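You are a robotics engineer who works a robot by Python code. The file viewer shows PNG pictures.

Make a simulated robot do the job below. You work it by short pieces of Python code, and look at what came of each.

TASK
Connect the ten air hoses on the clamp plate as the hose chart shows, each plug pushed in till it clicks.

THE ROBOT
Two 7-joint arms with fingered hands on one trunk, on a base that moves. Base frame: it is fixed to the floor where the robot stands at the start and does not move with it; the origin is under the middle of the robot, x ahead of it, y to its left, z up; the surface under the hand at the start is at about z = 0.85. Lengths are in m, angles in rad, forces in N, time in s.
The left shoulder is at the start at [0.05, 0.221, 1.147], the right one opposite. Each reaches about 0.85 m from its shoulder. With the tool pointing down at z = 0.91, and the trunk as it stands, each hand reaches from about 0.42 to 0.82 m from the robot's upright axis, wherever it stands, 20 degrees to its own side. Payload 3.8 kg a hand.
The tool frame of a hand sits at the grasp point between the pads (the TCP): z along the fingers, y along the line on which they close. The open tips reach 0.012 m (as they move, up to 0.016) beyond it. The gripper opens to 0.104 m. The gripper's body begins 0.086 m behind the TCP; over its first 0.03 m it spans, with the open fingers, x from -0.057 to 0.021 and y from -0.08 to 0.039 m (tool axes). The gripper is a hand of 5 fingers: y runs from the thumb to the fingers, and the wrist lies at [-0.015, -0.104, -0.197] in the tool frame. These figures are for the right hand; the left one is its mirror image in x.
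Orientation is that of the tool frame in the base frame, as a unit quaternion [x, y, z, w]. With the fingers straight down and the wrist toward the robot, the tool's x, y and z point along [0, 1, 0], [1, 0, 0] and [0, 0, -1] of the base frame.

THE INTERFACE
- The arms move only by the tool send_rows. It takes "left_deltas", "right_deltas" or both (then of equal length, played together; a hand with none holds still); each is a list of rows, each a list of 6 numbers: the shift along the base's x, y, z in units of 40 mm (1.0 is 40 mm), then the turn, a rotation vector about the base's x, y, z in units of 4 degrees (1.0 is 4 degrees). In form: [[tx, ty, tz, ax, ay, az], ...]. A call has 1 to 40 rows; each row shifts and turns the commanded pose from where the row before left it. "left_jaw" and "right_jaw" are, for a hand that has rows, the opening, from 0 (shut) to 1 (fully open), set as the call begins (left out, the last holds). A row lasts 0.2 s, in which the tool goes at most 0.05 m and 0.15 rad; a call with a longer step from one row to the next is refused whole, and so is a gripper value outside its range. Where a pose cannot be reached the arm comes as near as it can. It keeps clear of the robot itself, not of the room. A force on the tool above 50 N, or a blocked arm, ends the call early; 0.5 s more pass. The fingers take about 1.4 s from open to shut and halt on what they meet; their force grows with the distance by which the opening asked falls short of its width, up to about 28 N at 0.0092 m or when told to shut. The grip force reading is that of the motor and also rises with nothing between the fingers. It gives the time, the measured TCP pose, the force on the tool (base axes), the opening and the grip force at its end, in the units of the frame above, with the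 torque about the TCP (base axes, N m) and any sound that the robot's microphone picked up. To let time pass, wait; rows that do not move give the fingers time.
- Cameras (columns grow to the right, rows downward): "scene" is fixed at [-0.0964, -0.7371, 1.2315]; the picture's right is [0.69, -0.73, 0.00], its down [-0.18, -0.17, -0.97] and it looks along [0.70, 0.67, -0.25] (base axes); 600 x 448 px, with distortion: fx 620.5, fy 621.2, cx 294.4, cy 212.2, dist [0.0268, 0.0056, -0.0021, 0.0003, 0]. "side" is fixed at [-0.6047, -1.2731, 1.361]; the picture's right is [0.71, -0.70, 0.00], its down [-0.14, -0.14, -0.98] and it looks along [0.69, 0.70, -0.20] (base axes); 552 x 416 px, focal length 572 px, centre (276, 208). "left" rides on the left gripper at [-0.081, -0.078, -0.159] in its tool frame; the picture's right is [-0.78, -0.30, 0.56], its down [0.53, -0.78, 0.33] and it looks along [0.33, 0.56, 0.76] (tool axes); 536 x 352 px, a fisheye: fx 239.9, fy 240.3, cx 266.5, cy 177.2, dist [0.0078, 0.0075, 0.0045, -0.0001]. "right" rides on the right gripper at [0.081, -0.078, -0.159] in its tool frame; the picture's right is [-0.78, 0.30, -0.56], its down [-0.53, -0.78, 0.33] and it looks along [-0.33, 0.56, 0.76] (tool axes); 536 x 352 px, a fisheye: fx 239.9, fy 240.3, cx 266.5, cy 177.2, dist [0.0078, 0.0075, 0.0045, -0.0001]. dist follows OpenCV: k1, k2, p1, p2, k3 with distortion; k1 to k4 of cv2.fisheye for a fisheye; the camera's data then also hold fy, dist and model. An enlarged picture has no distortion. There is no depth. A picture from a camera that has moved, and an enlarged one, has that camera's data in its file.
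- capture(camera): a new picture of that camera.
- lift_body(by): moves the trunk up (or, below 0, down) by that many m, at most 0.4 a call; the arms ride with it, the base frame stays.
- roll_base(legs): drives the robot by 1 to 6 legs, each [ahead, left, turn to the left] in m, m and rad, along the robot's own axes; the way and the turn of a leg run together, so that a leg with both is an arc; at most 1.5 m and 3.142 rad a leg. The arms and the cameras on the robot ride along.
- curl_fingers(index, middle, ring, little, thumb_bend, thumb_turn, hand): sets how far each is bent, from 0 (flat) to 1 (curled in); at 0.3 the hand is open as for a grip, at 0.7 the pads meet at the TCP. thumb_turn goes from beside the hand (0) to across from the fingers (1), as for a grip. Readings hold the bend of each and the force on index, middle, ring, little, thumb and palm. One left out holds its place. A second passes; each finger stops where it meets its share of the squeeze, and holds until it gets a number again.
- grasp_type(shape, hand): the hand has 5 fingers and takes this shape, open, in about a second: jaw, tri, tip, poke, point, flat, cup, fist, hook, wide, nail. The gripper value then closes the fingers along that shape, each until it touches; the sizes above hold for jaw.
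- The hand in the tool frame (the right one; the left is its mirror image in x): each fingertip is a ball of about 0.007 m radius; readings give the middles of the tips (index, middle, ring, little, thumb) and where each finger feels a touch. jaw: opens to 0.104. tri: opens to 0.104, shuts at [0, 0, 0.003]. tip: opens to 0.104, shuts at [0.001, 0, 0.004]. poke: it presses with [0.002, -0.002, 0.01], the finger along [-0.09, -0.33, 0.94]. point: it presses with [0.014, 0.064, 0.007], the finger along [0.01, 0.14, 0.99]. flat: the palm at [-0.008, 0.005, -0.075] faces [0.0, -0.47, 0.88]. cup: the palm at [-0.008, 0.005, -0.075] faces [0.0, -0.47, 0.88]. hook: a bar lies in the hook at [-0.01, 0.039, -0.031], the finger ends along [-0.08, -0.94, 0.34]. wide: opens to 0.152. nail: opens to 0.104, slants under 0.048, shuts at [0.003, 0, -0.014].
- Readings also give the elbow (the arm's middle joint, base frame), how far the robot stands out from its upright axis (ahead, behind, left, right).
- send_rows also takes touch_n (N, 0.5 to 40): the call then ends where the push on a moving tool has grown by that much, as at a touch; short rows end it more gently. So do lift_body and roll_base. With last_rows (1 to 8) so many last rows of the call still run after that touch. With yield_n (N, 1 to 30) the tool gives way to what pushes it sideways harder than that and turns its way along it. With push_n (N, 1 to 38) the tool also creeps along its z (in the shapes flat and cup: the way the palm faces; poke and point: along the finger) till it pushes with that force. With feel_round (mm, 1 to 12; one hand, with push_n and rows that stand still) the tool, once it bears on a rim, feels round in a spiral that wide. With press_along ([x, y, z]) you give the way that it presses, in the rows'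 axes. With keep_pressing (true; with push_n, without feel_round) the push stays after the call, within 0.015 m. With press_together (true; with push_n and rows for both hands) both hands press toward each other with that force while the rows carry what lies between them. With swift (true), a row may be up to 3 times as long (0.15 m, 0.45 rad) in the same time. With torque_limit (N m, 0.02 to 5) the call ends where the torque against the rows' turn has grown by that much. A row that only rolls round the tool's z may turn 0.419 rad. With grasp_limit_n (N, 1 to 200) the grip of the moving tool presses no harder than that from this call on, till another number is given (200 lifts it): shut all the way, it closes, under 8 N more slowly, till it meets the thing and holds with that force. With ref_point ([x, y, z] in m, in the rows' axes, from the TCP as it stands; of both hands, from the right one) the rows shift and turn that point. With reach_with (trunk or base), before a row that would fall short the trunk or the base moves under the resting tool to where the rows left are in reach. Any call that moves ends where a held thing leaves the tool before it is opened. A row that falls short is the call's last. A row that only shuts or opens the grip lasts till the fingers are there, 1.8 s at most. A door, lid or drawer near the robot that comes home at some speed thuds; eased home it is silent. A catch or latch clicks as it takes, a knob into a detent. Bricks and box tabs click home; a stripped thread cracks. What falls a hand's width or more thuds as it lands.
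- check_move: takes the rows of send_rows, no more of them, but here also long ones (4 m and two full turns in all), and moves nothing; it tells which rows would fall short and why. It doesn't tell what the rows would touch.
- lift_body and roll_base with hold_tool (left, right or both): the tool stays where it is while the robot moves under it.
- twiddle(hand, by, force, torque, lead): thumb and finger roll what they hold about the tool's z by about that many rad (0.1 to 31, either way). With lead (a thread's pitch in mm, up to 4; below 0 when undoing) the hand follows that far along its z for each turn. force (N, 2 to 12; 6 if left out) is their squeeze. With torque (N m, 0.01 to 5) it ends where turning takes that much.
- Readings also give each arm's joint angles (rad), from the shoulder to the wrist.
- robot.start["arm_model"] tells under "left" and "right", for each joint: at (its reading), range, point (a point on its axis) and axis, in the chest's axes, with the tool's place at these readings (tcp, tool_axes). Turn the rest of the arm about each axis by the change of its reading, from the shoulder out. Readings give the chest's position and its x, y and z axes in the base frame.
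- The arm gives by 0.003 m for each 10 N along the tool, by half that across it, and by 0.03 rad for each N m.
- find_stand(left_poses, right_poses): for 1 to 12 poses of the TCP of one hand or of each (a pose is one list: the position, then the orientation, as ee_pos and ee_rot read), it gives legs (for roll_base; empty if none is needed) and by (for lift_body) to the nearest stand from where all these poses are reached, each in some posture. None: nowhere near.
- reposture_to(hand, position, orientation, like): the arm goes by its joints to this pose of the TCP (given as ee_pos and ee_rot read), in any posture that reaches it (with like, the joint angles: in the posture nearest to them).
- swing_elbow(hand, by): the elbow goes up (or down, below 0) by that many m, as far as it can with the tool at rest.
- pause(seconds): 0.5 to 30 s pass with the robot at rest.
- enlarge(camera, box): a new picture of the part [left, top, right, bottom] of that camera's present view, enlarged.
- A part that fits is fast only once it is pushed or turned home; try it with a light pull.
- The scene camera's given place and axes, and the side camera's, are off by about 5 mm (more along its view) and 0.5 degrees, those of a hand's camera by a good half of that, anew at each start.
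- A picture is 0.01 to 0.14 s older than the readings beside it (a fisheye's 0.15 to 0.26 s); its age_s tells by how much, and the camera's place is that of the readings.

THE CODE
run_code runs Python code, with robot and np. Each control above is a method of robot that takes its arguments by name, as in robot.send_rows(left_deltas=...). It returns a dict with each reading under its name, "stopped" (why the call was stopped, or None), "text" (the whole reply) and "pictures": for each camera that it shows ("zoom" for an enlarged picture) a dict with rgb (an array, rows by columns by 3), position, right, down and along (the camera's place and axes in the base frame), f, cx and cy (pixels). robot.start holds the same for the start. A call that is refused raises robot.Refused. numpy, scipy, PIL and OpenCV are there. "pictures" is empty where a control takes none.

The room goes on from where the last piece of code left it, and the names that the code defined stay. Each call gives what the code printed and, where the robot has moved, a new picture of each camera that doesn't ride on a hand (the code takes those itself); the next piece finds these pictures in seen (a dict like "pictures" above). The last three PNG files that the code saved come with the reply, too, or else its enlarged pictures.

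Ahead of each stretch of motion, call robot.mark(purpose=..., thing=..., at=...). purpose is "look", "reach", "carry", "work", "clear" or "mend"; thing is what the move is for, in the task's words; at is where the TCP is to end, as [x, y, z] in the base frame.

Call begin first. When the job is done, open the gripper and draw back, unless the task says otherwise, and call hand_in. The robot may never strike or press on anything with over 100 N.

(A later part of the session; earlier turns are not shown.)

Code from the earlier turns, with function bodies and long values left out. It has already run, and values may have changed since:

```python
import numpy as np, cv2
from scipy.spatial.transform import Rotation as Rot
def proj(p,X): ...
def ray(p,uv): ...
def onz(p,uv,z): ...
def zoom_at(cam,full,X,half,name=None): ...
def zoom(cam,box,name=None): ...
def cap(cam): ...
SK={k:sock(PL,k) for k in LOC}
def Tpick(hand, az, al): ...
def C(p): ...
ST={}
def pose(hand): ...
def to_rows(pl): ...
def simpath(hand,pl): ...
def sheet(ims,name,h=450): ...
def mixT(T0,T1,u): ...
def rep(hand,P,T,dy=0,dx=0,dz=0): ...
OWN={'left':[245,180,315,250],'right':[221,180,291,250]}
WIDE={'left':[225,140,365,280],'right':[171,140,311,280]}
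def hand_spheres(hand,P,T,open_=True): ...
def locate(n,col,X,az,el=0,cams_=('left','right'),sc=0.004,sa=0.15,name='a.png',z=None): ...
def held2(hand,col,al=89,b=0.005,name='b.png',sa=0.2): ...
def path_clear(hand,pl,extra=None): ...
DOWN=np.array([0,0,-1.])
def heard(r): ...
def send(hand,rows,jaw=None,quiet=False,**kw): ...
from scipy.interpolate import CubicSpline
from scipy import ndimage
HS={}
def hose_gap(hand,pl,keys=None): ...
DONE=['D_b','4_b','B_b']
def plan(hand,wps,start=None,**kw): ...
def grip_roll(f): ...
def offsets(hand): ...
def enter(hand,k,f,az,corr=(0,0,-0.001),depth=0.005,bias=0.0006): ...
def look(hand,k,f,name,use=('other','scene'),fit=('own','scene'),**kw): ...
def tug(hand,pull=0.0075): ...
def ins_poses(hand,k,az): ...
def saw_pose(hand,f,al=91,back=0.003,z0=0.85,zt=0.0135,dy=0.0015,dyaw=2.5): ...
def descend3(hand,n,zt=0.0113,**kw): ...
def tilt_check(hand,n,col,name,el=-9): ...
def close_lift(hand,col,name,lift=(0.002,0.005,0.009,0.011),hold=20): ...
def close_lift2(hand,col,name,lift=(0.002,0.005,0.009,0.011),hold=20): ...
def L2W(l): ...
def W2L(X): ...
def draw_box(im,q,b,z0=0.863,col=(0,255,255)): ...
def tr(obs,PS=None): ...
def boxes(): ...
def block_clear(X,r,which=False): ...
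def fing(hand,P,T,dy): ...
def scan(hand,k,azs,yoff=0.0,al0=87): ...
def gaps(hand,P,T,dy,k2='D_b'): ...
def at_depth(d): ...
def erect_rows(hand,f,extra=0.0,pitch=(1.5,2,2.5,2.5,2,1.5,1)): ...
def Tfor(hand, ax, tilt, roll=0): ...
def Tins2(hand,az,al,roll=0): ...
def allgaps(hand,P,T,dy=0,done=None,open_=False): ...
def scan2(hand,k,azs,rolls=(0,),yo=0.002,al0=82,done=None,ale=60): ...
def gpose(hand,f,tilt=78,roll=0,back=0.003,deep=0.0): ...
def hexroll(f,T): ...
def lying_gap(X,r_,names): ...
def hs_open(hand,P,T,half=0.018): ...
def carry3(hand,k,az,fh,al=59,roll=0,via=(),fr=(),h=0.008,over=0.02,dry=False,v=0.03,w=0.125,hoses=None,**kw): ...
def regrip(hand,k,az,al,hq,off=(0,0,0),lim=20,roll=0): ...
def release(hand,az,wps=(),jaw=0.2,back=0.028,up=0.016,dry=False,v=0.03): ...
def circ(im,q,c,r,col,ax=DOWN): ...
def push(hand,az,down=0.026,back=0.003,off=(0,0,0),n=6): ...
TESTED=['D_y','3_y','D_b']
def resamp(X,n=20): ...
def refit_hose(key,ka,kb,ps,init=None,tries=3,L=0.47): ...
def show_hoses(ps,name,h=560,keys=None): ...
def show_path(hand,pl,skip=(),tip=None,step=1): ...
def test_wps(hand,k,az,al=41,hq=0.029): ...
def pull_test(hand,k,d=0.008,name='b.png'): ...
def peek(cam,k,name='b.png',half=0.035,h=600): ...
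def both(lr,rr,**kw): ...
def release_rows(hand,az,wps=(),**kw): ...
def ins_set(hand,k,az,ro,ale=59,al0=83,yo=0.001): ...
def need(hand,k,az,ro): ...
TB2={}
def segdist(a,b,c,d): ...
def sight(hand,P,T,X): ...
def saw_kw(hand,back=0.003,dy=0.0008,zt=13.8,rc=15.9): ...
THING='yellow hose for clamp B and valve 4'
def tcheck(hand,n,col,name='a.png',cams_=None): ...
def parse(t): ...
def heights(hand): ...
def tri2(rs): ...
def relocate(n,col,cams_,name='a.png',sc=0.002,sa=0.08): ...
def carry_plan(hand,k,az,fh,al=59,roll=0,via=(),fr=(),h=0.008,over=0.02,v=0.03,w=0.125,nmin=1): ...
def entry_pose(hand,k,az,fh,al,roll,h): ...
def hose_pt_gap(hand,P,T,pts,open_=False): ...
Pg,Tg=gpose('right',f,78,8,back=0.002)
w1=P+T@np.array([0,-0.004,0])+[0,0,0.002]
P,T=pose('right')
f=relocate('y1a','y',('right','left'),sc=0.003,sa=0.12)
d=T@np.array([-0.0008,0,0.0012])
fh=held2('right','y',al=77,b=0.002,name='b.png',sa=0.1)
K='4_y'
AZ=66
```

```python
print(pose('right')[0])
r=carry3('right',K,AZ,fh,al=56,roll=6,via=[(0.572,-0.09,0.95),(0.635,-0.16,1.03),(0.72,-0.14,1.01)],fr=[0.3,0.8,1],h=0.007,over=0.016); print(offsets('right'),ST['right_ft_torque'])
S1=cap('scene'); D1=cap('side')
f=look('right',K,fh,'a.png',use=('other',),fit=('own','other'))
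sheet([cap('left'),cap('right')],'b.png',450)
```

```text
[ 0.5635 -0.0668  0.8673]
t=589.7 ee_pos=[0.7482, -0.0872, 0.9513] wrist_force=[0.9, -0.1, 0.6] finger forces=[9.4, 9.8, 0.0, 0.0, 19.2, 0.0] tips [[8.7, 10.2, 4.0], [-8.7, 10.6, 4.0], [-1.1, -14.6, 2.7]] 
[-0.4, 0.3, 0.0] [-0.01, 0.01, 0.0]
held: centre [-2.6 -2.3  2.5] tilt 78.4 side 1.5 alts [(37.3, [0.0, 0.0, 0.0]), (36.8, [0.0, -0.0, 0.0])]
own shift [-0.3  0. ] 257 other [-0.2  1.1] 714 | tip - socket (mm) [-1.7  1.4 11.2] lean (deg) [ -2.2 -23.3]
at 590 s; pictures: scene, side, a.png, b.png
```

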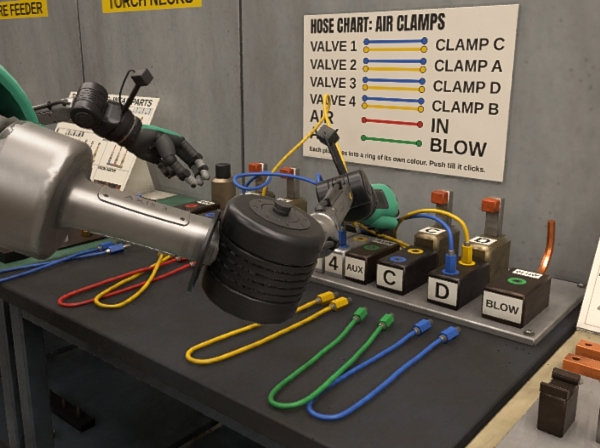

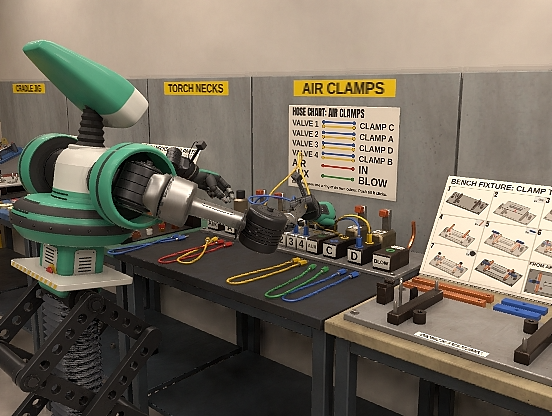

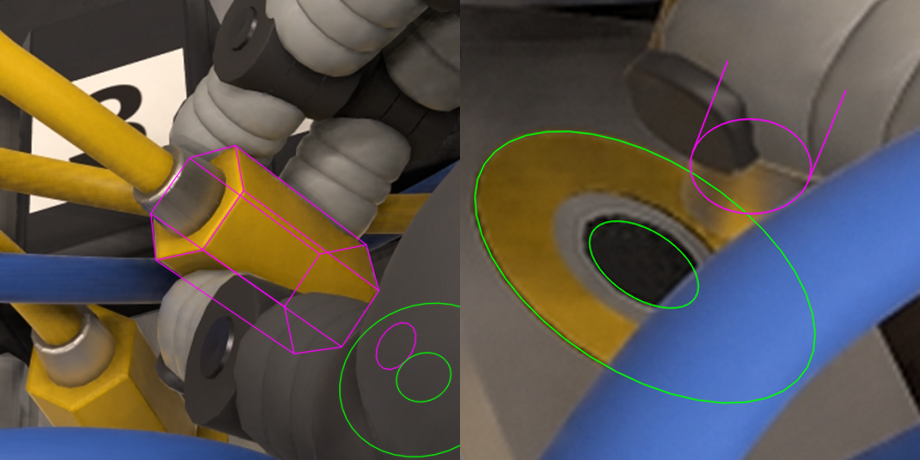

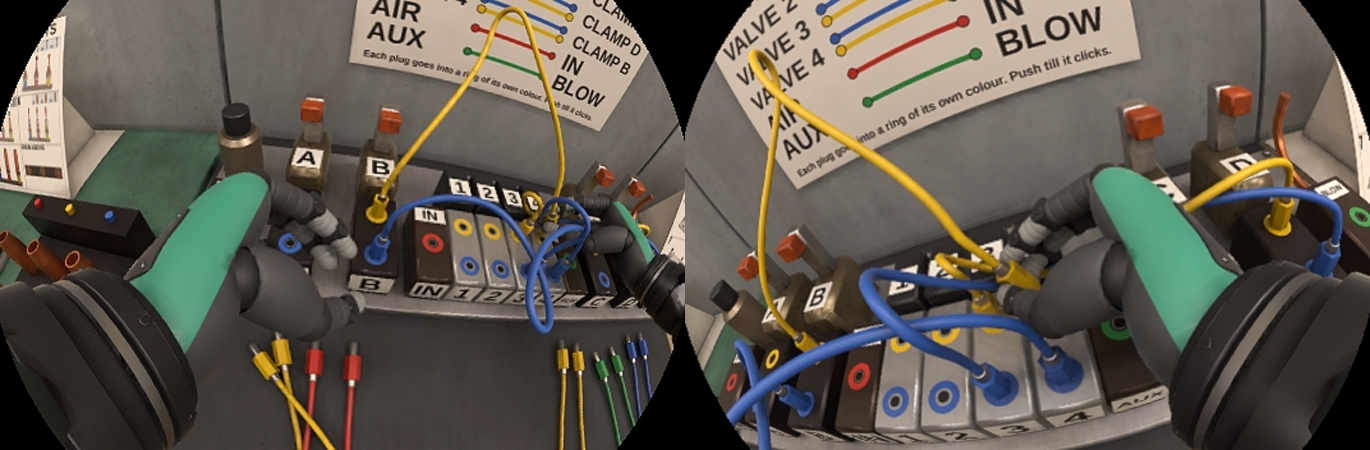

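```python
r=enter('right',K,f,AZ,corr=tuple(0.0013*f['ax']),depth=0.0042); print(ST['right_ft_torque'],ST['right_touch'])
f=look('right',K,f,'a.png',use=('other',),fit=('own','other'))
```

```text
t=591.0 ee_pos=[0.7498, -0.0896, 0.939] wrist_force=[0.6, 0.5, 4.4] finger forces=[9.8, 10.5, 0.0, 0.0, 18.6, 0.1] tips [[8.7, 10.2, 4.0], [-8.5, 10.6, 3.8], [1.1, -13.7, 3.2]] 
[0.1, -0.1, 0.03] [[0.009, 0.0065, 0.0037], [-0.0093, 0.0054, 0.0041], None, None, [0.0001, -0.0087, 0.0029]]
held: centre [-2.8 -3.   3.2] tilt 78.3 side -0.1 alts [(38.4, [0.0, 0.0, 0.0]), (36.5, [-0.1, 0.0, -0.0])]
own shift [-0.6  0.1] 380 other [-0.4  0.9] 757 | tip - socket (mm) [-0.6  0.2 -1.9] lean (deg) [ -3.2 -22.1]
at 591 s; pictures: scene, side, a.png
```

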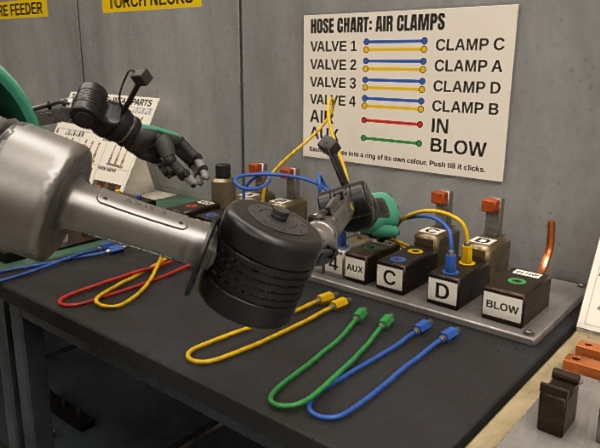

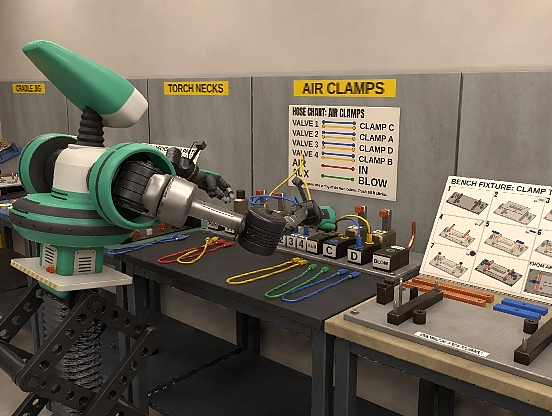

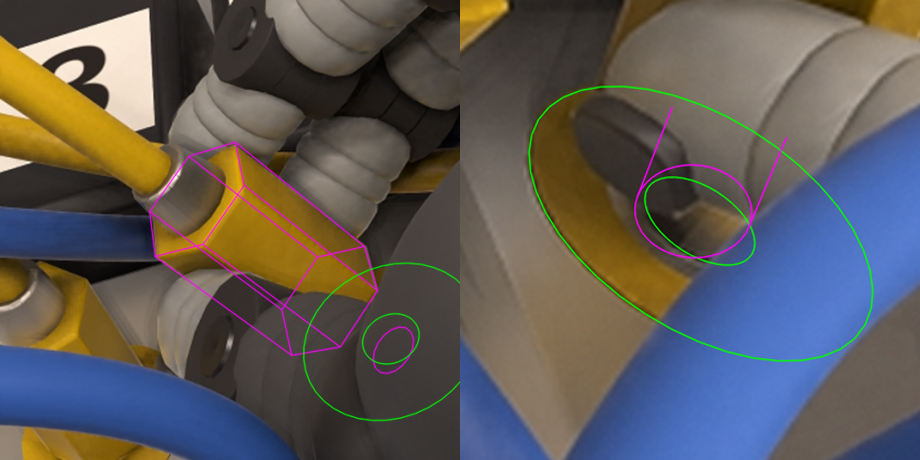

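```python
def erect(hand,k,f,name='a.png',use=('other',),fit=('own','other'),**kw):
    robot.mark(purpose='work',thing=THING,at=list(map(float,SK[k]+[0,0,0.022])))
    r=send(hand,erect_rows(hand,f,**kw)); print(ST[hand+'_ft_torque'],r.get(hand+'_touch'),heard(r))
    f0=dict(f); P,T=pose(hand); f0['at']=T.T@DOWN; f0['ct']=T.T@(SK[k]+[0,0,0.021]-P)
    return look(hand,k,f0,name,use=use,fit=fit)
f=erect('right',K,f)
```

```text
t=592.9 ee_pos=[0.7468, -0.1007, 0.9315] wrist_force=[-0.1, -0.7, 5.4] finger forces=[10.3, 8.1, 0.0, 0.0, 18.0, 0.0] tips [[8.7, 10.2, 4.0], [-8.9, 8.3, 3.2], [4.0, -10.6, 2.7]] 
[0.02, 0.0, 0.02] [[0.0087, 0.0067, 0.0029], [-0.0052, 0.0051, 0.0093], None, None, [0.0033, -0.0078, 0.002]] []
held: centre [ 3.7 -3.   3. ] tilt 47.2 side -8.7 alts [(39.8, [0.0, 0.0, 0.0]), (39.5, [0.0, 0.0, -0.0])]
own shift [-1.2  1.1] 343 other [-0.1  0.9] 660 | tip - socket (mm) [-0.9  0.3 -7.2] lean (deg) [-0.5 -3.7]
at 593 s; pictures: scene, side, a.png
```

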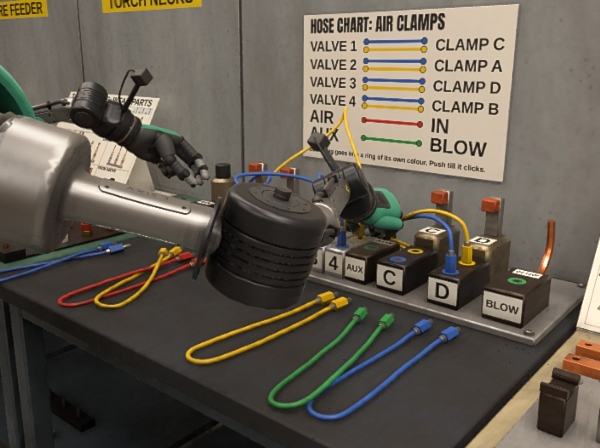

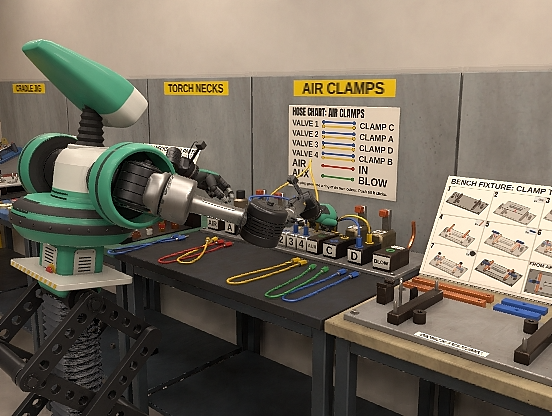

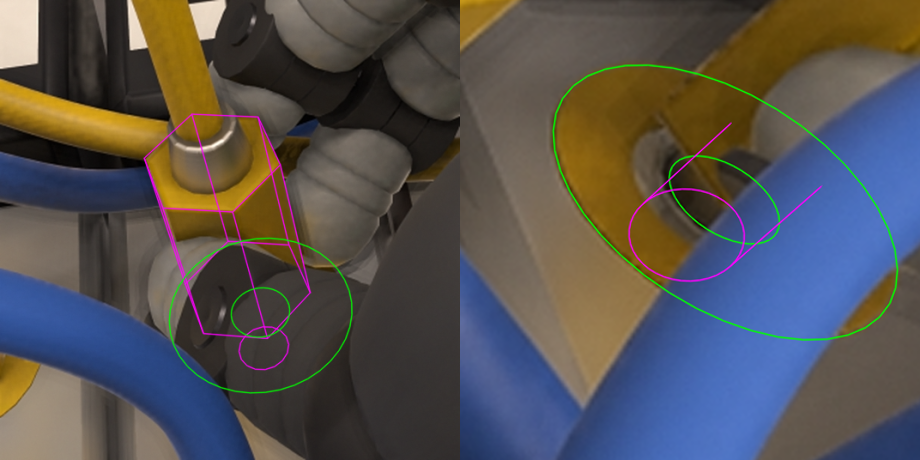

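```python
r=regrip('right',K,AZ,41,0.0355,lim=22,roll=2); print(ST['right_touch'],offsets('right'))
if ST['right_finger forces'][4]>8 and ST['right_finger forces'][1]>3:
    r=push('right',AZ,down=0.027,back=0.003)
p=peek('left',K,name=None); sheet([p,zoom('right',OWN['right'])],'a.png',450)
```

```text
t=595.1 ee_pos=[0.7467, -0.101, 0.9502] wrist_force=[-0.2, 0.5, -0.4] finger forces=[0.0, 0.0, 0.1, 0.0, 0.0, 0.0] tips [[8.5, 16.9, 3.3], [-8.9, 17.6, 4.2], [-0.5, -19.2, 3.9]] 
t=596.5 ee_pos=[0.7466, -0.1014, 0.9506] wrist_force=[-0.5, -0.8, 1.9] finger forces=[5.2, 9.5, 0.1, 0.1, 13.1, 0.1] tips [[8.8, 7.1, 3.7], [-7.6, 10.1, 5.3], [0.3, -10.6, 3.4]] 
[[0.0063, 0.0043, 0.0038], [-0.0065, 0.0067, 0.0109], None, None, [-0.001, -0.0067, 0.0058]] [0.1, 5.6, 2.4]
t=598.1 ee_pos=[0.7464, -0.105, 0.9419] wrist_force=[0.3, -2.8, 25.3] finger forces=[10.8, 15.7, 0.1, 0.1, 31.8, 0.0] tips [[12.2, 7.0, 4.1], [-7.5, 8.0, 6.0], [3.8, -8.6, 1.7]] ['heard: snap']
['heard: snap'] [[0.0091, 0.0035, 0.0041], [-0.0029, 0.0071, 0.0117], None, None, [0.0031, -0.0065, 0.0049]] [0.12, 0.0, -0.03]
at 598 s; pictures: scene, side, a.png
```

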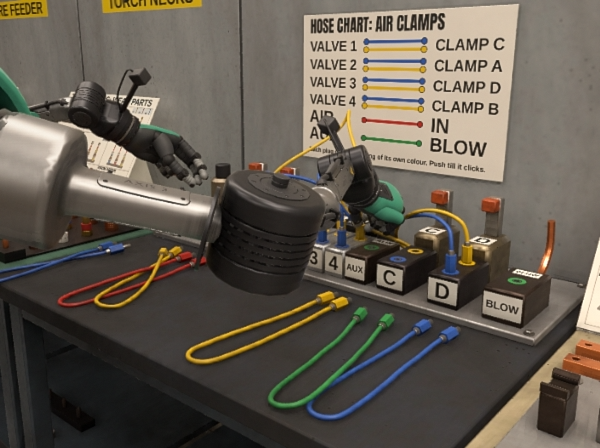

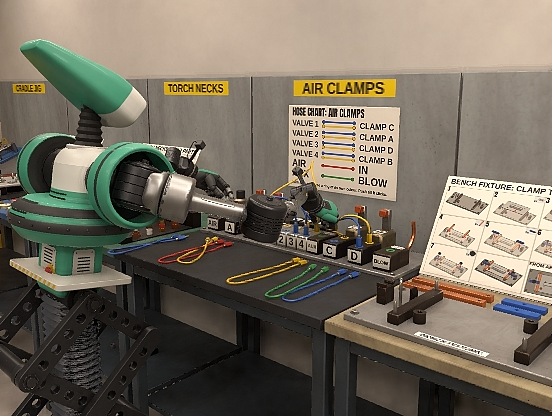

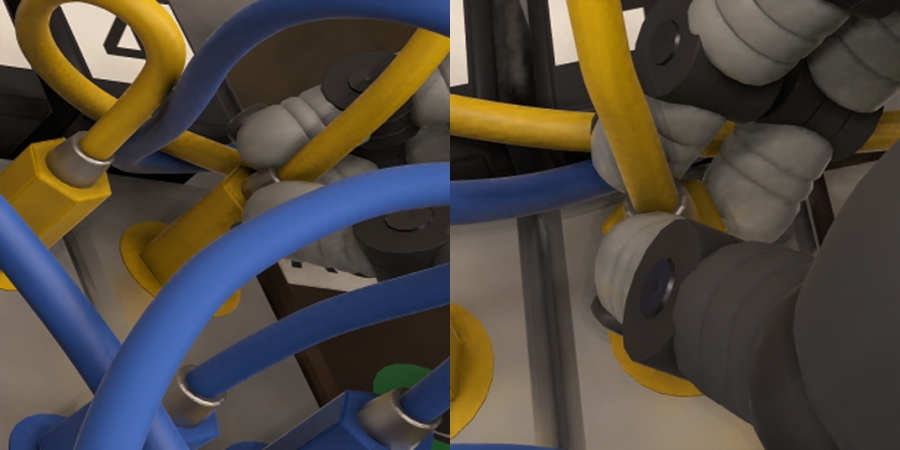

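```python
z0=pose('right')[0][2]
r=tug('right',0.0105); print('rise',round(1000*(pose('right')[0][2]-z0),1),heard(r))
p=peek('left',K,name=None); sheet([p,zoom('right',OWN['right'])],'a.png',450)
```

```text
t=599.4 ee_pos=[0.7463, -0.1031, 0.9463] wrist_force=[1.6, -0.3, -7.2] finger forces=[3.9, 11.3, 0.0, 0.0, 14.8, 0.1] tips [[9.4, 6.1, 4.2], [-10.7, 9.0, 5.5], [-0.6, -7.1, 1.3]] 
rise 4.4 []
at 600 s; pictures: scene, side, a.png
```

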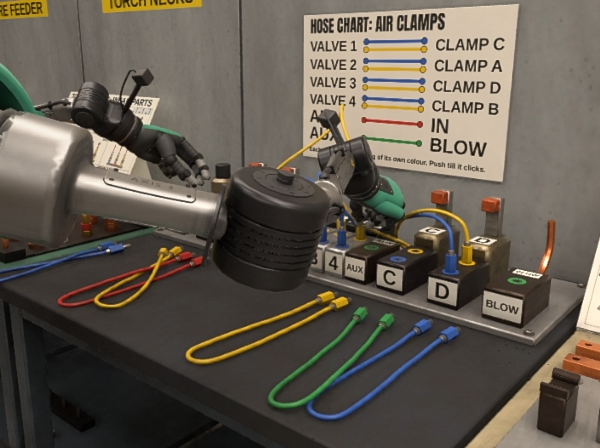

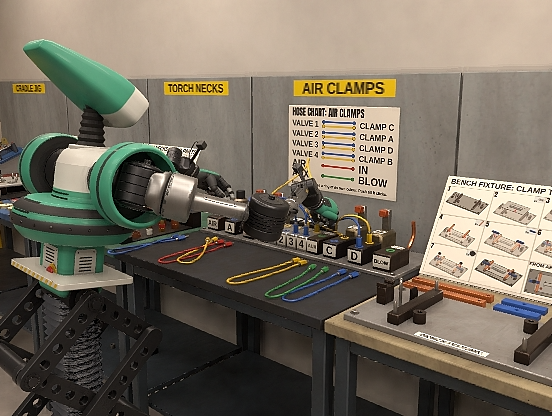

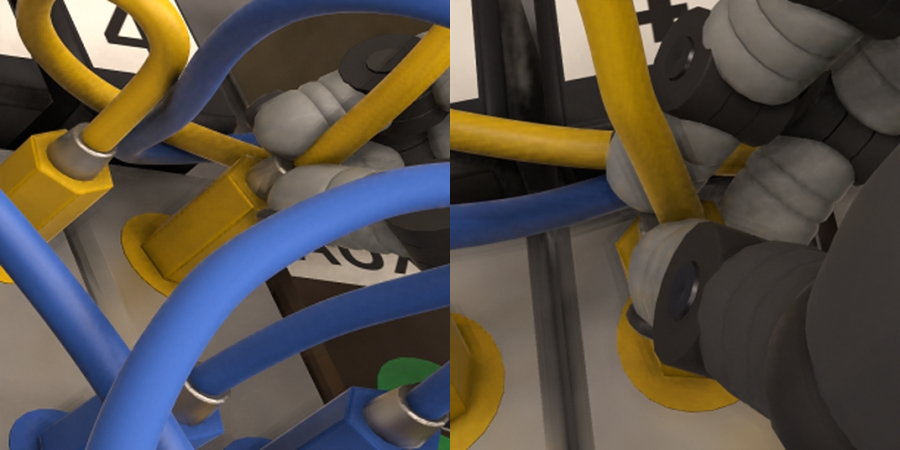

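```python
DONE.append('4_y'); TESTED.append('4_y') if isinstance(TESTED,list) else TESTED.add('4_y')
TR=Tins2('right',48,40,0); PR=np.array([0.555,-0.12,1.025])
rw=[(np.array([0.715,-0.17,1.0]),pose('right')[1]),(np.array([0.63,-0.175,1.02]),mixT(pose('right')[1],TR,0.6)),(PR,TR)]
plR=release('right',AZ,rw,dry=True); print(path_clear('right',plR),hose_gap('right',plR,['4Bb','3Db']))
r=release('right',AZ,rw)
S1=cap('scene'); D1=cap('side'); pr=cap('right'); pl=cap('left')
sheet([pl,pr],'a.png',450); sheet([zoom_at('left',C(pl),np.array([0.55,0.21,0.857]),60)],'b.png',600)
```

```text
[27, 37, 54, 70, 82, 90, 103, 117, 131, 146, 157, 162] [3, 11, 21, 33, 48, 68, 86, 93, 98, 106, 104, 103]
t=603.0 ee_pos=[0.5554, -0.1199, 1.0246] wrist_force=[0.5, 1.1, 1.2] finger forces=[0.1, 0.0, 0.1, 0.0, 0.1, 0.0] tips [[9.1, 16.7, 4.0], [-8.7, 17.4, 3.1], [0.3, -18.2, 3.4]]
at 603 s; pictures: scene, side, a.png, b.png
```

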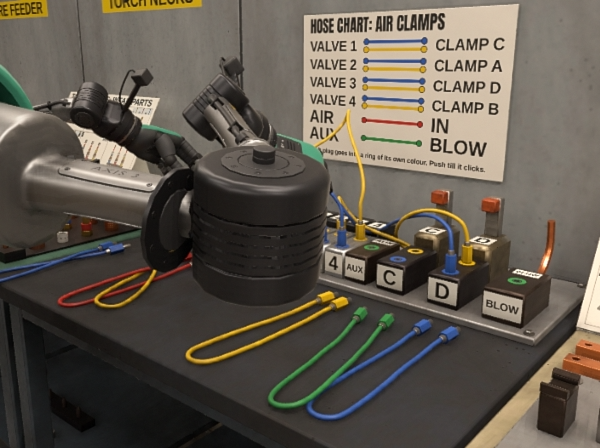

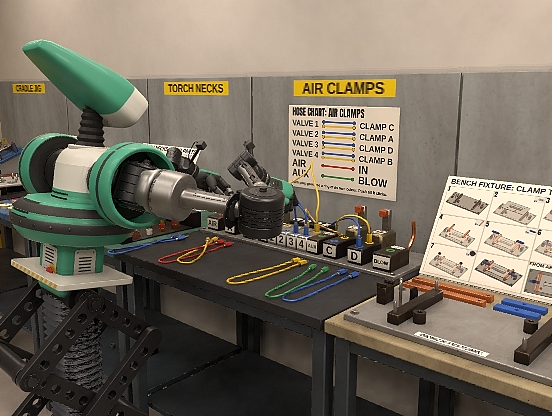

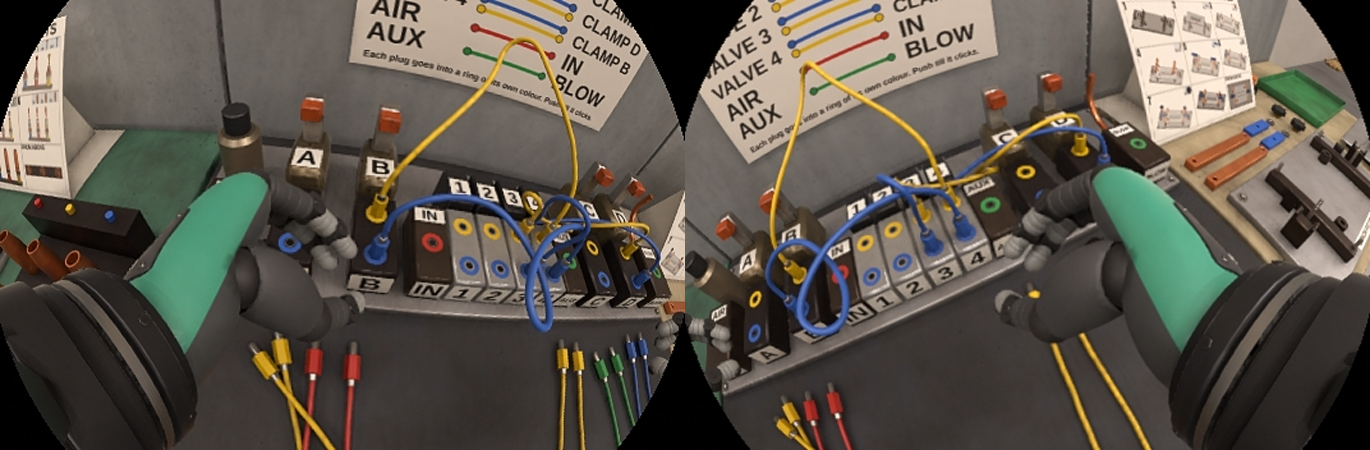

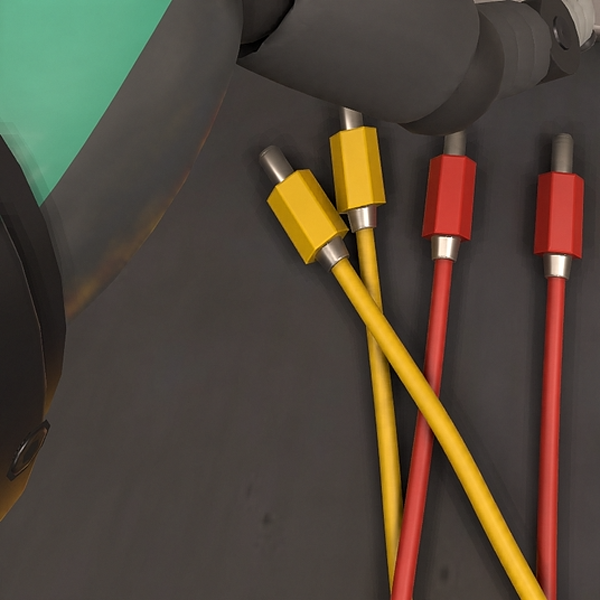

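```python
rem=[k for k in SK if k not in DONE]
for k in rem:
    for hand in('left','right'):
        for (k_,h_,az),v in TB2.items():
            if k_==k and h_==hand:
                g,roll,nb=v; dn=min([x for n,x in nb.items() if n in DONE]+[1])
                if g>-0.002 and dn>-0.001:
                    print(k,hand[0],az,'gap %.0f roll %d'%(g*1000,roll),'done %.0f'%min(99,dn*1000),{n:int(round(x*1000)) for n,x in nb.items() if x<0.005 and n not in DONE})
```

```text
AIR_r l 0 gap 3 roll 12 done 99 {}
AIR_r l -15 gap 3 roll 12 done 99 {}
AIR_r l -30 gap 4 roll 12 done 99 {}
AIR_r l -45 gap 7 roll 6 done 99 {}
AIR_r l -60 gap 9 roll 12 done 99 {}
AIR_r l -75 gap 9 roll 12 done 99 {}
AIR_r l -90 gap 9 roll 12 done 99 {}
AIR_r r 0 gap 3 roll 12 done 99 {}
AIR_r r 15 gap 3 roll 12 done 99 {}
AIR_r r 30 gap 3 roll 12 done 99 {}
AIR_r r 45 gap 6 roll 0 done 99 {}
AIR_r r 60 gap 8 roll 12 done 99 {'A_b': -3}
AIR_r r 75 gap 9 roll 12 done 99 {'A_b': -9}
AIR_r r 90 gap 9 roll 12 done 99 {'A_b': -10, 'A_y': 2}
IN_r l 0 gap 3 roll 12 done 18 {'1_b': -4}
IN_r l -15 gap 3 roll 12 done 15 {'1_b': 1}
IN_r l -30 gap 5 roll 6 done 7 {}
IN_r r 0 gap 3 roll 12 done 11 {'1_b': 2}
IN_r r 15 gap 3 roll 12 done 20 {'1_b': -1}
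IN_r r 30 gap 3 roll 12 done 25 {'1_b': -4}
IN_r r 45 gap 3 roll 12 done 30 {'1_b': -13}
IN_r r 60 gap 3 roll 12 done 30 {'1_b': -12, '2_b': -6}
IN_r r 75 gap 3 roll 12 done 22 {'1_b': -14, '1_y': 1, '2_b': -12}
IN_r r 90 gap 3 roll 12 done 8 {'1_b': -6, '1_y': 1, '2_b': -9, '2_y': 2}
AUX_g l 0 gap -0 roll 12 done -0 {}
AUX_g l -15 gap -0 roll 12 done -0 {}
AUX_g r 0 gap 1 roll 0 done 4 {}
AUX_g r 15 gap 2 roll 6 done 4 {}
AUX_g r 30 gap 4 roll 0 done 13 {}
AUX_g r 45 gap 5 roll 12 done 8 {'C_b': 0}
AUX_g r 60 gap 3 roll 12 done 10 {'C_b': -15}
AUX_g r 75 gap 3 roll 12 done 12 {'C_b': -8}
AUX_g r 90 gap 3 roll 12 done 15 {'C_b': -6, 'C_y': 1}
BLOW_g l 0 gap 3 roll 12 done 40 {}
BLOW_g l -15 gap 3 roll 12 done 36 {}
BLOW_g l -30 gap 4 roll 12 done 28 {}
BLOW_g l -45 gap 6 roll 6 done 6 {}
BLOW_g r 0 gap 3 roll 12 done 32 {}
BLOW_g r 15 gap 3 roll 12 done 43 {}
BLOW_g r 30 gap 3 roll 12 done 48 {}
BLOW_g r 45 gap 6 roll 0 done 59 {}
BLOW_g r 60 gap 8 roll 12 done 55 {}
BLOW_g r 75 gap 9 roll 12 done 57 {}
BLOW_g r 90 gap 9 roll 12 done 62 {}
A_b l 0 gap 9 roll 12 done 42 {}
A_b l -15 gap 9 roll 12 done 47 {}
A_b l -30 gap 9 roll 12 done 51 {}
A_b l -45 gap 9 roll 12 done 52 {}
A_b l -60 gap 9 roll 12 done 56 {}
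A_b l -75 gap 9 roll 12 done 60 {}
A_b l -90 gap 9 roll 12 done 58 {'AIR_r': -7}
A_b r 0 gap 9 roll 12 done 48 {}
A_b r 15 gap 9 roll 12 done 41 {}
A_b r 30 gap 9 roll 12 done 34 {}
A_b r 45 gap 9 roll 12 done 32 {}
A_b r 60 gap 9 roll 12 done 15 {}
A_y l 0 gap 3 roll 12 done 31 {'A_b': -12}
A_y l -15 gap 3 roll 12 done 46 {'A_b': -12}
A_y l -30 gap 5 roll 6 done 53 {'A_b': 3}
A_y l -45 gap 7 roll 12 done 52 {'A_b': -2}
A_y l -60 gap 5 roll 12 done 56 {'AIR_r': -4, 'A_b': -1}
A_y l -75 gap -0 roll 12 done 60 {'AIR_r': -11}
A_y r 0 gap 3 roll 12 done 48 {'A_b': -13}
A_y r 15 gap 3 roll 12 done 41 {'A_b': -14}
A_y r 30 gap 4 roll 12 done 22 {'A_b': -4}
A_y r 45 gap 5 roll 12 done 5 {'A_b': -1}
A_y r 60 gap -0 roll 12 done -0 {'A_b': -2}
1_b l 0 gap 9 roll 12 done 37 {'2_b': -1}
1_b l -15 gap 9 roll 12 done 41 {'2_b': 2}
1_b l -30 gap 8 roll 12 done 45 {'2_b': 3}
1_b l -45 gap 4 roll 12 done 38 {}
1_b l -60 gap 3 roll 12 done 18 {'IN_r': 0}
1_b l -75 gap 3 roll 12 done 7 {'IN_r': -1}
1_b r 0 gap 9 roll 12 done 43 {}
1_b r 15 gap 9 roll 12 done 35 {'2_b': 1}
1_b r 30 gap 9 roll 12 done 29 {'2_b': -4}
1_b r 45 gap 5 roll 12 done 27 {'2_b': -7}
1_b r 60 gap 3 roll 12 done 12 {'2_b': -6}
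1_y l 0 gap 3 roll 12 done 26 {'IN_r': 1, '1_b': -12, '2_b': 4, '2_y': -1}
1_y l -15 gap 3 roll 12 done 40 {'IN_r': 1, '1_b': -12, '2_y': 2}
1_y l -30 gap 3 roll 12 done 32 {'IN_r': -9, '1_b': 1, '2_y': 3}
1_y l -45 gap 3 roll 12 done 20 {'IN_r': -14, '1_b': -2}
1_y l -60 gap 3 roll 12 done 12 {'IN_r': -11, '1_b': -1}
1_y l -75 gap 1 roll 0 done 3 {'IN_r': -5}
1_y r 0 gap 3 roll 12 done 33 {'IN_r': -4, '1_b': -13}
1_y r 15 gap 3 roll 12 done 35 {'IN_r': -1, '1_b': -14, '2_b': -2, '2_y': 1}
1_y r 30 gap 3 roll 12 done 17 {'IN_r': 5, '1_b': -4, '2_b': -15, '2_y': -4}
1_y r 45 gap -0 roll 12 done -0 {'1_b': -1, '2_b': -9, '2_y': -7}
2_b l 0 gap 6 roll 0 done 7 {'1_b': -1}
2_b l -15 gap 6 roll 0 done 9 {'1_b': -6}
2_b l -30 gap 6 roll 0 done 8 {'1_b': -10}
2_b l -45 gap 4 roll 12 done 5 {'1_b': -5}
2_b l -60 gap 3 roll 12 done 10 {'1_b': -10}
2_b l -75 gap 3 roll 12 done 16 {'1_b': -15}
2_b l -90 gap 3 roll 12 done 13 {'IN_r': -8, '1_b': -12}
2_b r 0 gap 6 roll 12 done 6 {'1_b': -3}
2_b r 15 gap 1 roll 12 done 1 {'1_b': 1}
2_y l 0 gap 2 roll 6 done 3 {'1_b': 5, '1_y': 3, '2_b': -12}
2_y l -15 gap 2 roll 6 done 5 {'1_b': -12, '1_y': -2, '2_b': -10}
2_y l -30 gap 3 roll 12 done 3 {'1_b': -10, '1_y': -5, '2_b': 1}
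2_y l -45 gap 3 roll 12 done 5 {'IN_r': 2, '1_b': -10, '1_y': -5, '2_b': -2}
2_y l -60 gap 3 roll 12 done 10 {'IN_r': -8, '1_b': 0, '1_y': -10, '2_b': -1}
2_y l -75 gap 3 roll 12 done 16 {'IN_r': -12, '1_b': 4, '1_y': -15}
2_y l -90 gap 1 roll 12 done 13 {'IN_r': -1, '1_y': -12}
2_y r 0 gap 3 roll 12 done 6 {'1_y': -3, '2_b': -13}
C_b l 0 gap 9 roll 12 done 42 {}
C_b l -15 gap 9 roll 12 done 47 {}
C_b l -30 gap 9 roll 12 done 51 {}
C_b l -45 gap 5 roll 12 done 38 {}
C_b l -60 gap 3 roll 12 done 18 {}
C_b l -75 gap 3 roll 12 done 7 {}
C_b r 0 gap 9 roll 12 done 48 {}
C_b r 15 gap 9 roll 12 done 41 {}
C_b r 30 gap 9 roll 12 done 34 {}
C_b r 45 gap 9 roll 12 done 32 {}
C_b r 60 gap 9 roll 12 done 15 {}
C_y l 0 gap 3 roll 12 done 31 {'C_b': -12}
C_y l -15 gap 3 roll 12 done 46 {'C_b': -12}
C_y l -30 gap 5 roll 6 done 29 {'AUX_g': 4, 'C_b': 3}
C_y l -45 gap 5 roll 12 done 20 {'AUX_g': -10, 'C_b': -2}
C_y l -60 gap 3 roll 12 done 12 {'AUX_g': -12, 'C_b': -1}
C_y l -75 gap -2 roll 6 done -0 {'AUX_g': -6}
C_y r 0 gap 3 roll 12 done 33 {'C_b': -13}
C_y r 15 gap 3 roll 12 done 41 {'C_b': -14}
C_y r 30 gap 4 roll 12 done 22 {'C_b': -4}
C_y r 45 gap 5 roll 12 done 5 {'C_b': -1}
C_y r 60 gap -0 roll 12 done -0 {'C_b': -2}
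at 603 s; pictures: none, as the robot has not moved
```

```python
X=np.array([0.68,0.0,0.99])
zl=zoom_at('left',C(pl),X,105); zr=zoom_at('right',C(pr),X,105)
print(zl['rgb'].shape,zr['rgb'].shape)
sheet([zl,zr],'a.png',640)
```

```text
(536, 536, 3) (536, 536, 3)
at 603 s; pictures: a.png
```

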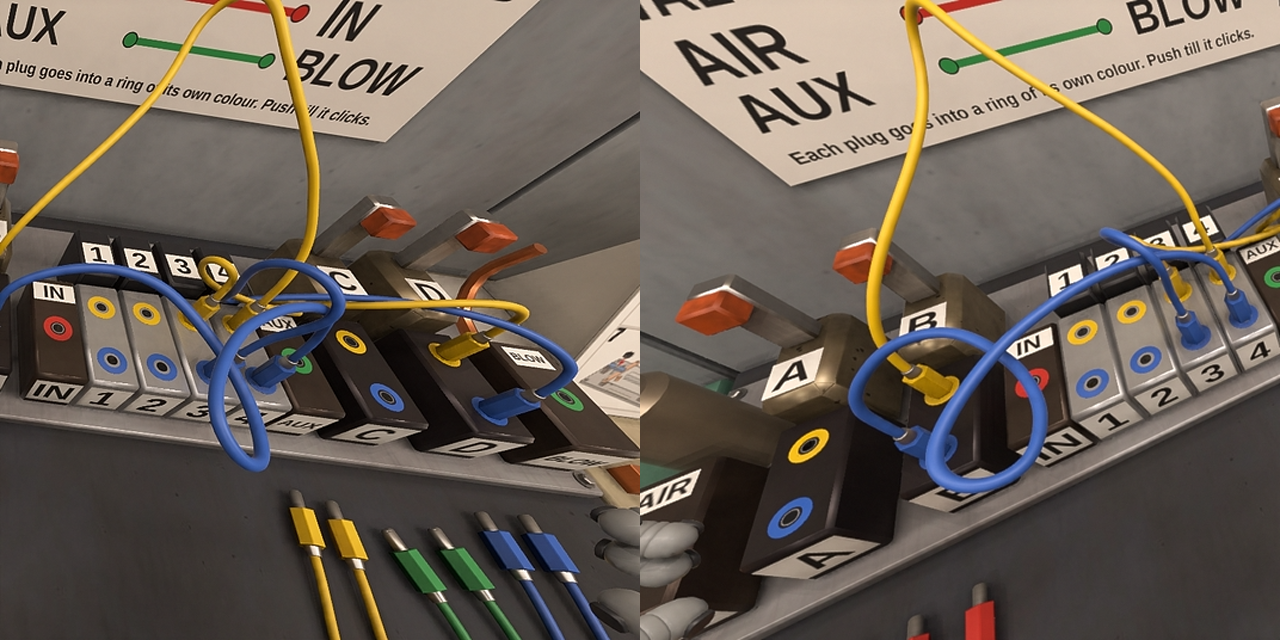

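```python
def trace3(pa,ua,pb,ub,sa=1,sb=1,n=120):
    qa,qb=C(pa),C(pb)
    def dens(u,s):
        u=np.array(u,float)*s; d=np.r_[0,np.cumsum(np.linalg.norm(np.diff(u,axis=0),axis=1))]; return CubicSpline(d,u)(np.linspace(0,d[-1],n))
    A=[ray(qa,u) for u in dens(ua,sa)]; B=[ray(qb,u) for u in dens(ub,sb)]
    oa,ob=A[0][0],B[0][0]; da=np.array([a[1] for a in A]); db=np.array([b[1] for b in B])
    N=np.cross(da[:,None],db[None]); D=np.abs(N@(ob-oa))/np.linalg.norm(N,axis=2)
    Cc=np.full((n,n),np.inf); Cc[0,0]=D[0,0]
    for i in range(n):
        for j in range(n):
            if i or j: Cc[i,j]=D[i,j]+min(Cc[i-1,j]+0.0005 if i else np.inf,Cc[i,j-1]+0.0005 if j else np.inf,Cc[i-1,j-1] if i and j else np.inf)
    i=j=n-1; path=[(i,j)]
    while i or j:
        c=[(Cc[i-1,j-1] if i and j else np.inf,i-1,j-1),(Cc[i-1,j]+0.0005 if i else np.inf,i-1,j),(Cc[i,j-1]+0.0005 if j else np.inf,i,j-1)]; _,i,j=min(c); path.append((i,j))
    X=np.array([tri2([A[i],B[j]])[0] for i,j in path[::-1]]); X=ndimage.uniform_filter1d(X,9,axis=0,mode='nearest')
    print('len %.3f'%np.linalg.norm(np.diff(X,axis=0),axis=1).sum(),'mean miss %.4f'%np.mean([D[p] for p in path])); return X
s=536/640
ub_=proj(C(zl),SK['B_b']+[0,0,0.035])/s; print(ub_)
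ua=[tuple(np.ravel(ub_)),(0,303),(40,275),(90,268),(140,280),(185,315),(220,360),(248,405),(264,445),(258,465),(235,450),(218,415),(222,365),(245,330),(285,310),(320,310),(328,325),(305,352)]
ub=[(255,432),(225,415),(216,385),(245,345),(295,332),(345,345),(385,385),(398,430),(380,468),(340,485),(305,470),(298,430),(325,380),(375,330),(430,290),(490,265),(545,256),(580,265),(595,285)]
Xb=trace3(zl,ua,zr,ub,s,s); print(np.round(resamp(Xb,20),3).tolist())
uy=np.ravel(proj(C(zl),SK['B_y']+[0,0,0.035]))/s
Xy=trace3(zl,[tuple(uy),(0,245),(70,175),(150,100),(190,40),(228,3),(255,-8),(275,5),(295,90),(313,170),(308,245),(290,285),(268,303)],zr,[(262,365),(240,335),(240,280),(262,190),(282,80),(272,20),(275,5),(300,25),(380,85),(470,130),(535,190),(565,235),(570,250)],s,s); print(np.round(resamp(Xy,16),3).tolist())
```

```text
[-10.25892691 317.60108405]
len 0.478 mean miss 0.0008
[[0.679, 0.133, 0.952], [0.68, 0.126, 0.976], [0.682, 0.112, 0.997], [0.68, 0.092, 1.012], [0.677, 0.068, 1.017], [0.668, 0.045, 1.016], [0.649, 0.029, 1.013], [0.627, 0.017, 1.011], [0.603, 0.01, 1.01], [0.58, 0.017, 1.012], [0.58, 0.036, 1.022], [0.603, 0.039, 1.028], [0.625, 0.028, 1.029], [0.643, 0.01, 1.027], [0.658, -0.01, 1.025], [0.671, -0.031, 1.019], [0.679, -0.053, 1.013], [0.686, -0.074, 1.0], [0.69, -0.091, 0.982], [0.692, -0.102, 0.96]]
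len 0.491 mean miss 0.0010
[[0.737, 0.135, 0.953], [0.746, 0.125, 0.982], [0.761, 0.107, 1.005], [0.775, 0.086, 1.026], [0.793, 0.066, 1.045], [0.815, 0.048, 1.061], [0.838, 0.035, 1.08], [0.85, 0.021, 1.106], [0.83, 0.005, 1.119], [0.802, -0.007, 1.11], [0.787, -0.024, 1.087], [0.782, -0.047, 1.065], [0.773, -0.068, 1.042], [0.76, -0.083, 1.016], [0.748, -0.093, 0.987], [0.742, -0.096, 0.955]]
at 603 s; pictures: none, as the robot has not moved
```

```python
HS['4Bb']=resamp(Xb,40); HS['4By']=resamp(Xy,40)
qL=C(pl)
fa=locate('y2a','y',[0.553,0.228,0.857],35,el=0,cams_=('left',),sc=0.006,name=None,z=0.001) if False else None
zp=zoom_at('left',C(pl),np.array([0.50,0.19,0.857]),85); sheet([zp],'a.png',700)
for X,az in[((0.603,0.039,1.033),-10),((0.603,0.039,1.033),-25),((0.58,0.015,0.905),-10),((0.49,0.18,0.865),35),((0.49,0.18,0.865),20),((0.49,0.18,0.865),-145)]:
    print(X,az,rep('right',X,Tpick('right',az,90)),'L',rep('left',X,Tpick('left',az,90)))
```

```text
(0.603, 0.039, 1.033) -10 ([1.43, 0.31, -0.79, 1.21, 1.43, -1.57, -0.64], 0.44, [0.35, -0.23, 1.09]) L ([1.66, 0.15, -1.1, 0.84, 1.78, -1.56, -1.04], 0.45, [0.36, 0.3, 1.14])
(0.603, 0.039, 1.033) -25 ([1.58, 0.48, -1.12, 1.37, 1.56, -1.31, -0.3], 0.7, [0.34, -0.27, 1.12]) L ([1.84, -0.01, -1.51, 0.46, -0.91, 1.65, 1.69], 0.35, [0.36, 0.25, 1.18])
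(0.58, 0.015, 0.905) -10 ([1.92, 0.56, -2.0, 1.4, -0.83, 0.81, 2.25], 0.56, [0.33, -0.29, 1.19]) L ([1.34, 0.15, -1.0, 1.02, 1.54, -1.43, -1.03], 0.55, [0.35, 0.3, 1.05])
(0.49, 0.18, 0.865) 35 ([1.69, 0.08, -1.8, 1.08, -0.83, 1.16, 1.75], 0.48, [0.36, -0.15, 1.13]) L ([1.26, 1.04, -1.31, 2.01, 1.33, -0.9, -0.02], 0.5, [0.23, 0.52, 1.08])
(0.49, 0.18, 0.865) 20 ([1.83, 0.14, -1.99, 1.26, -0.69, 0.88, 1.95], 0.54, [0.36, -0.17, 1.17]) L ([1.26, 1.0, -1.28, 1.91, 1.57, -0.96, -0.43], 0.6, [0.23, 0.52, 1.07])
(0.49, 0.18, 0.865) -145 ([1.69, -0.25, -1.81, 1.19, 1.2, -1.83, 2.39], 0.15, [0.35, -0.06, 1.13]) L ([2.19, -0.03, -2.57, 1.38, 2.37, -1.5, 3.0], 0.0, [0.34, 0.26, 1.26])
at 603 s; pictures: a.png
```

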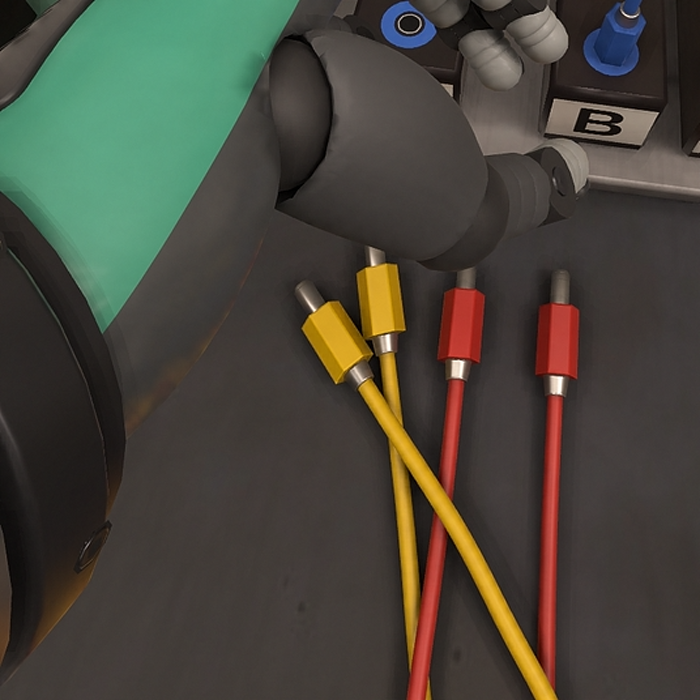

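```python
qz=C(zp); s=536/700
for nm,u,z in[('collar',(365,385),0.859),('xy2b',(398,432),0.861),('xrL',(445,512),0.861),('mid',(495,600),0.861),('xrR',(547,690),0.861),('rL',(440,560),0.854),('rR',(550,560),0.854)]:
    print(nm,np.round(onz(qz,np.array(u)*s,z),4))
P,T=pose('right'); Ta=Tpick('right',-12,90); Tb=Tpick('right',30,90)
wps=[(np.array([0.585,0.0,1.075]),mixT(T,Ta,0.85)),(np.array([0.603,0.039,1.065]),Ta),(np.array([0.603,0.039,1.033]),Ta),(np.array([0.58,0.015,0.905]),Ta),(np.array([0.56,0.04,0.95]),Ta),(np.array([0.49,0.16,0.92]),Tb),(np.array([0.485,0.165,0.865]),Tb)]
pl_=plan('right',wps,v=0.045,w=0.14,ease=False); o=simpath('right',pl_); print(len(o))
for x in o[::3]+[o[-1]]: print(np.round(x[0],2),round(x[1],4),np.round(x[-1][3],2))
print(robot.check_move(right_deltas=to_rows(pl_))['text'][:400])
```

```text
collar [0.5427 0.2094 0.859 ]
xy2b [0.5294 0.1928 0.861 ]
xrL [0.5083 0.1703 0.861 ]
mid [0.4872 0.1485 0.861 ]
xrR [0.4678 0.1281 0.861 ]
rL [0.4947 0.1691 0.854 ]
rR [0.5003 0.1304 0.854 ]
27
[ 1.35  1.2  -1.1   2.26  0.77 -1.22  1.92] 0.0 [ 0.2  -0.42  1.11]
[ 1.4   1.17 -1.11  2.15  0.97 -1.02  1.42] 0.0 [ 0.21 -0.42  1.12]
[ 1.47  1.07 -1.13  1.99  1.27 -0.95  0.84] 0.0 [ 0.23 -0.4   1.12]
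[ 1.54  0.9  -1.12  1.77  1.55 -1.04  0.27] 0.0 [ 0.27 -0.37  1.12]
[ 1.62  0.69 -1.12  1.52  1.72 -1.24 -0.2 ] 0.0 [ 0.31 -0.32  1.14]
[ 1.65  0.44 -1.17  1.22  1.75 -1.36 -0.59] 0.0 [ 0.35 -0.26  1.14]
[ 1.42  0.59 -1.24  1.42  1.67 -1.16 -0.64] 0.0 [ 0.32 -0.3   1.08]
[ 1.46  0.49 -1.24  1.46  1.72 -1.24 -0.69] 0.0 [ 0.34 -0.27  1.09]
[ 1.45  0.25 -1.27  1.3   1.8  -1.37 -1.01] 0.0 [ 0.35 -0.2   1.08]
[ 1.37  0.17 -1.32  1.22  1.78 -1.34 -1.15] 0.0 [ 0.35 -0.18  1.06]
every row is in reach
right fingertips at the last pose, as now bent (base frame): [[0.468, 0.176, 0.86], [0.483, 0.185, 0.861], [0.509, 0.172, 0.92], [0.519, 0.176, 0.926], [0.493, 0.15, 0.861]]
at 603 s; pictures: scene, side
```

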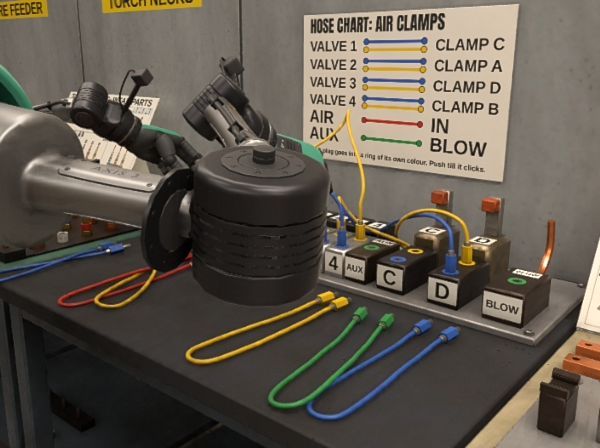

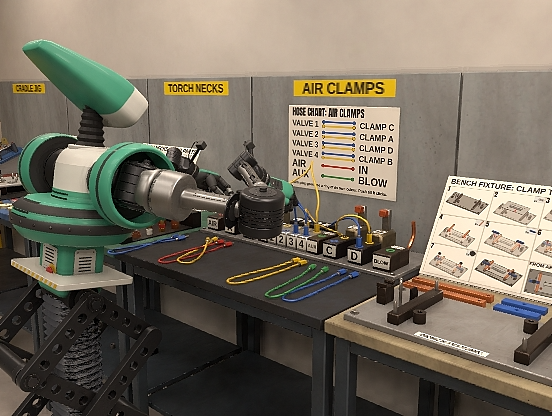

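```python
Xs_=resamp(HS['4Bb'],200); cand=[i for i in range(100,140)]; i0=min(cand,key=lambda i:abs(Xs_[i,0]-0.604)); S0=Xs_[i0]; d0=Xs_[i0+5]-Xs_[i0-5]; print(S0,np.degrees(np.arctan2(d0[1],d0[0])),np.degrees(np.arcsin(d0[2]/np.linalg.norm(d0))))
P,T=pose('right'); Ta=Tpick('right',-12,88); Pa=S0-Ta@np.array([0,-0.0005,0.0025])
wps=[(np.array([0.57,-0.05,1.075]),mixT(T,Ta,0.65)),(Pa+[-0.003,-0.004,0.035],Ta),(Pa,Ta,0.012)]
pl_=plan('right',wps,v=0.03,w=0.14); print(len(pl_[0]),hose_gap('right',pl_,['4Bb']),hose_gap('right',pl_,['4By','3Db']))
robot.mark(purpose='reach',thing='blue hose between valve 4 and clamp B (to bend it clear of the free sockets)',at=list(map(float,Pa)))
r=send('right',to_rows(pl_),jaw=0.17,grasp_limit_n=200)
_=cap('side'); pl=cap('left'); sheet([zoom_at('left',C(pl),S0,35),zoom('right',WIDE['right'])],'a.png',520)
```

```text
[0.60320411 0.03908872 1.02802794] -14.021603505578739 8.935696683864048
21 [113, 109, 105, 100, 96, 89, 83, 78, 74, 71, 68, 61, 53, 41, 31, 25, 23, 18, 12, 11, 9] [127, 124, 120, 117, 115, 113, 112, 110, 109, 110, 111, 111, 110, 109, 110, 115, 117, 114, 107, 102, 100]
t=607.7 ee_pos=[0.6027, 0.0402, 1.0301] wrist_force=[0.4, 0.5, -0.6] finger forces=[0.0, 0.0, 0.0, 0.0, 0.0, 0.0] tips [[8.2, 15.4, 4.0], [-9.6, 16.5, 4.6], [0.3, -16.2, 3.3]]
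at 608 s; pictures: scene, side, a.png
```

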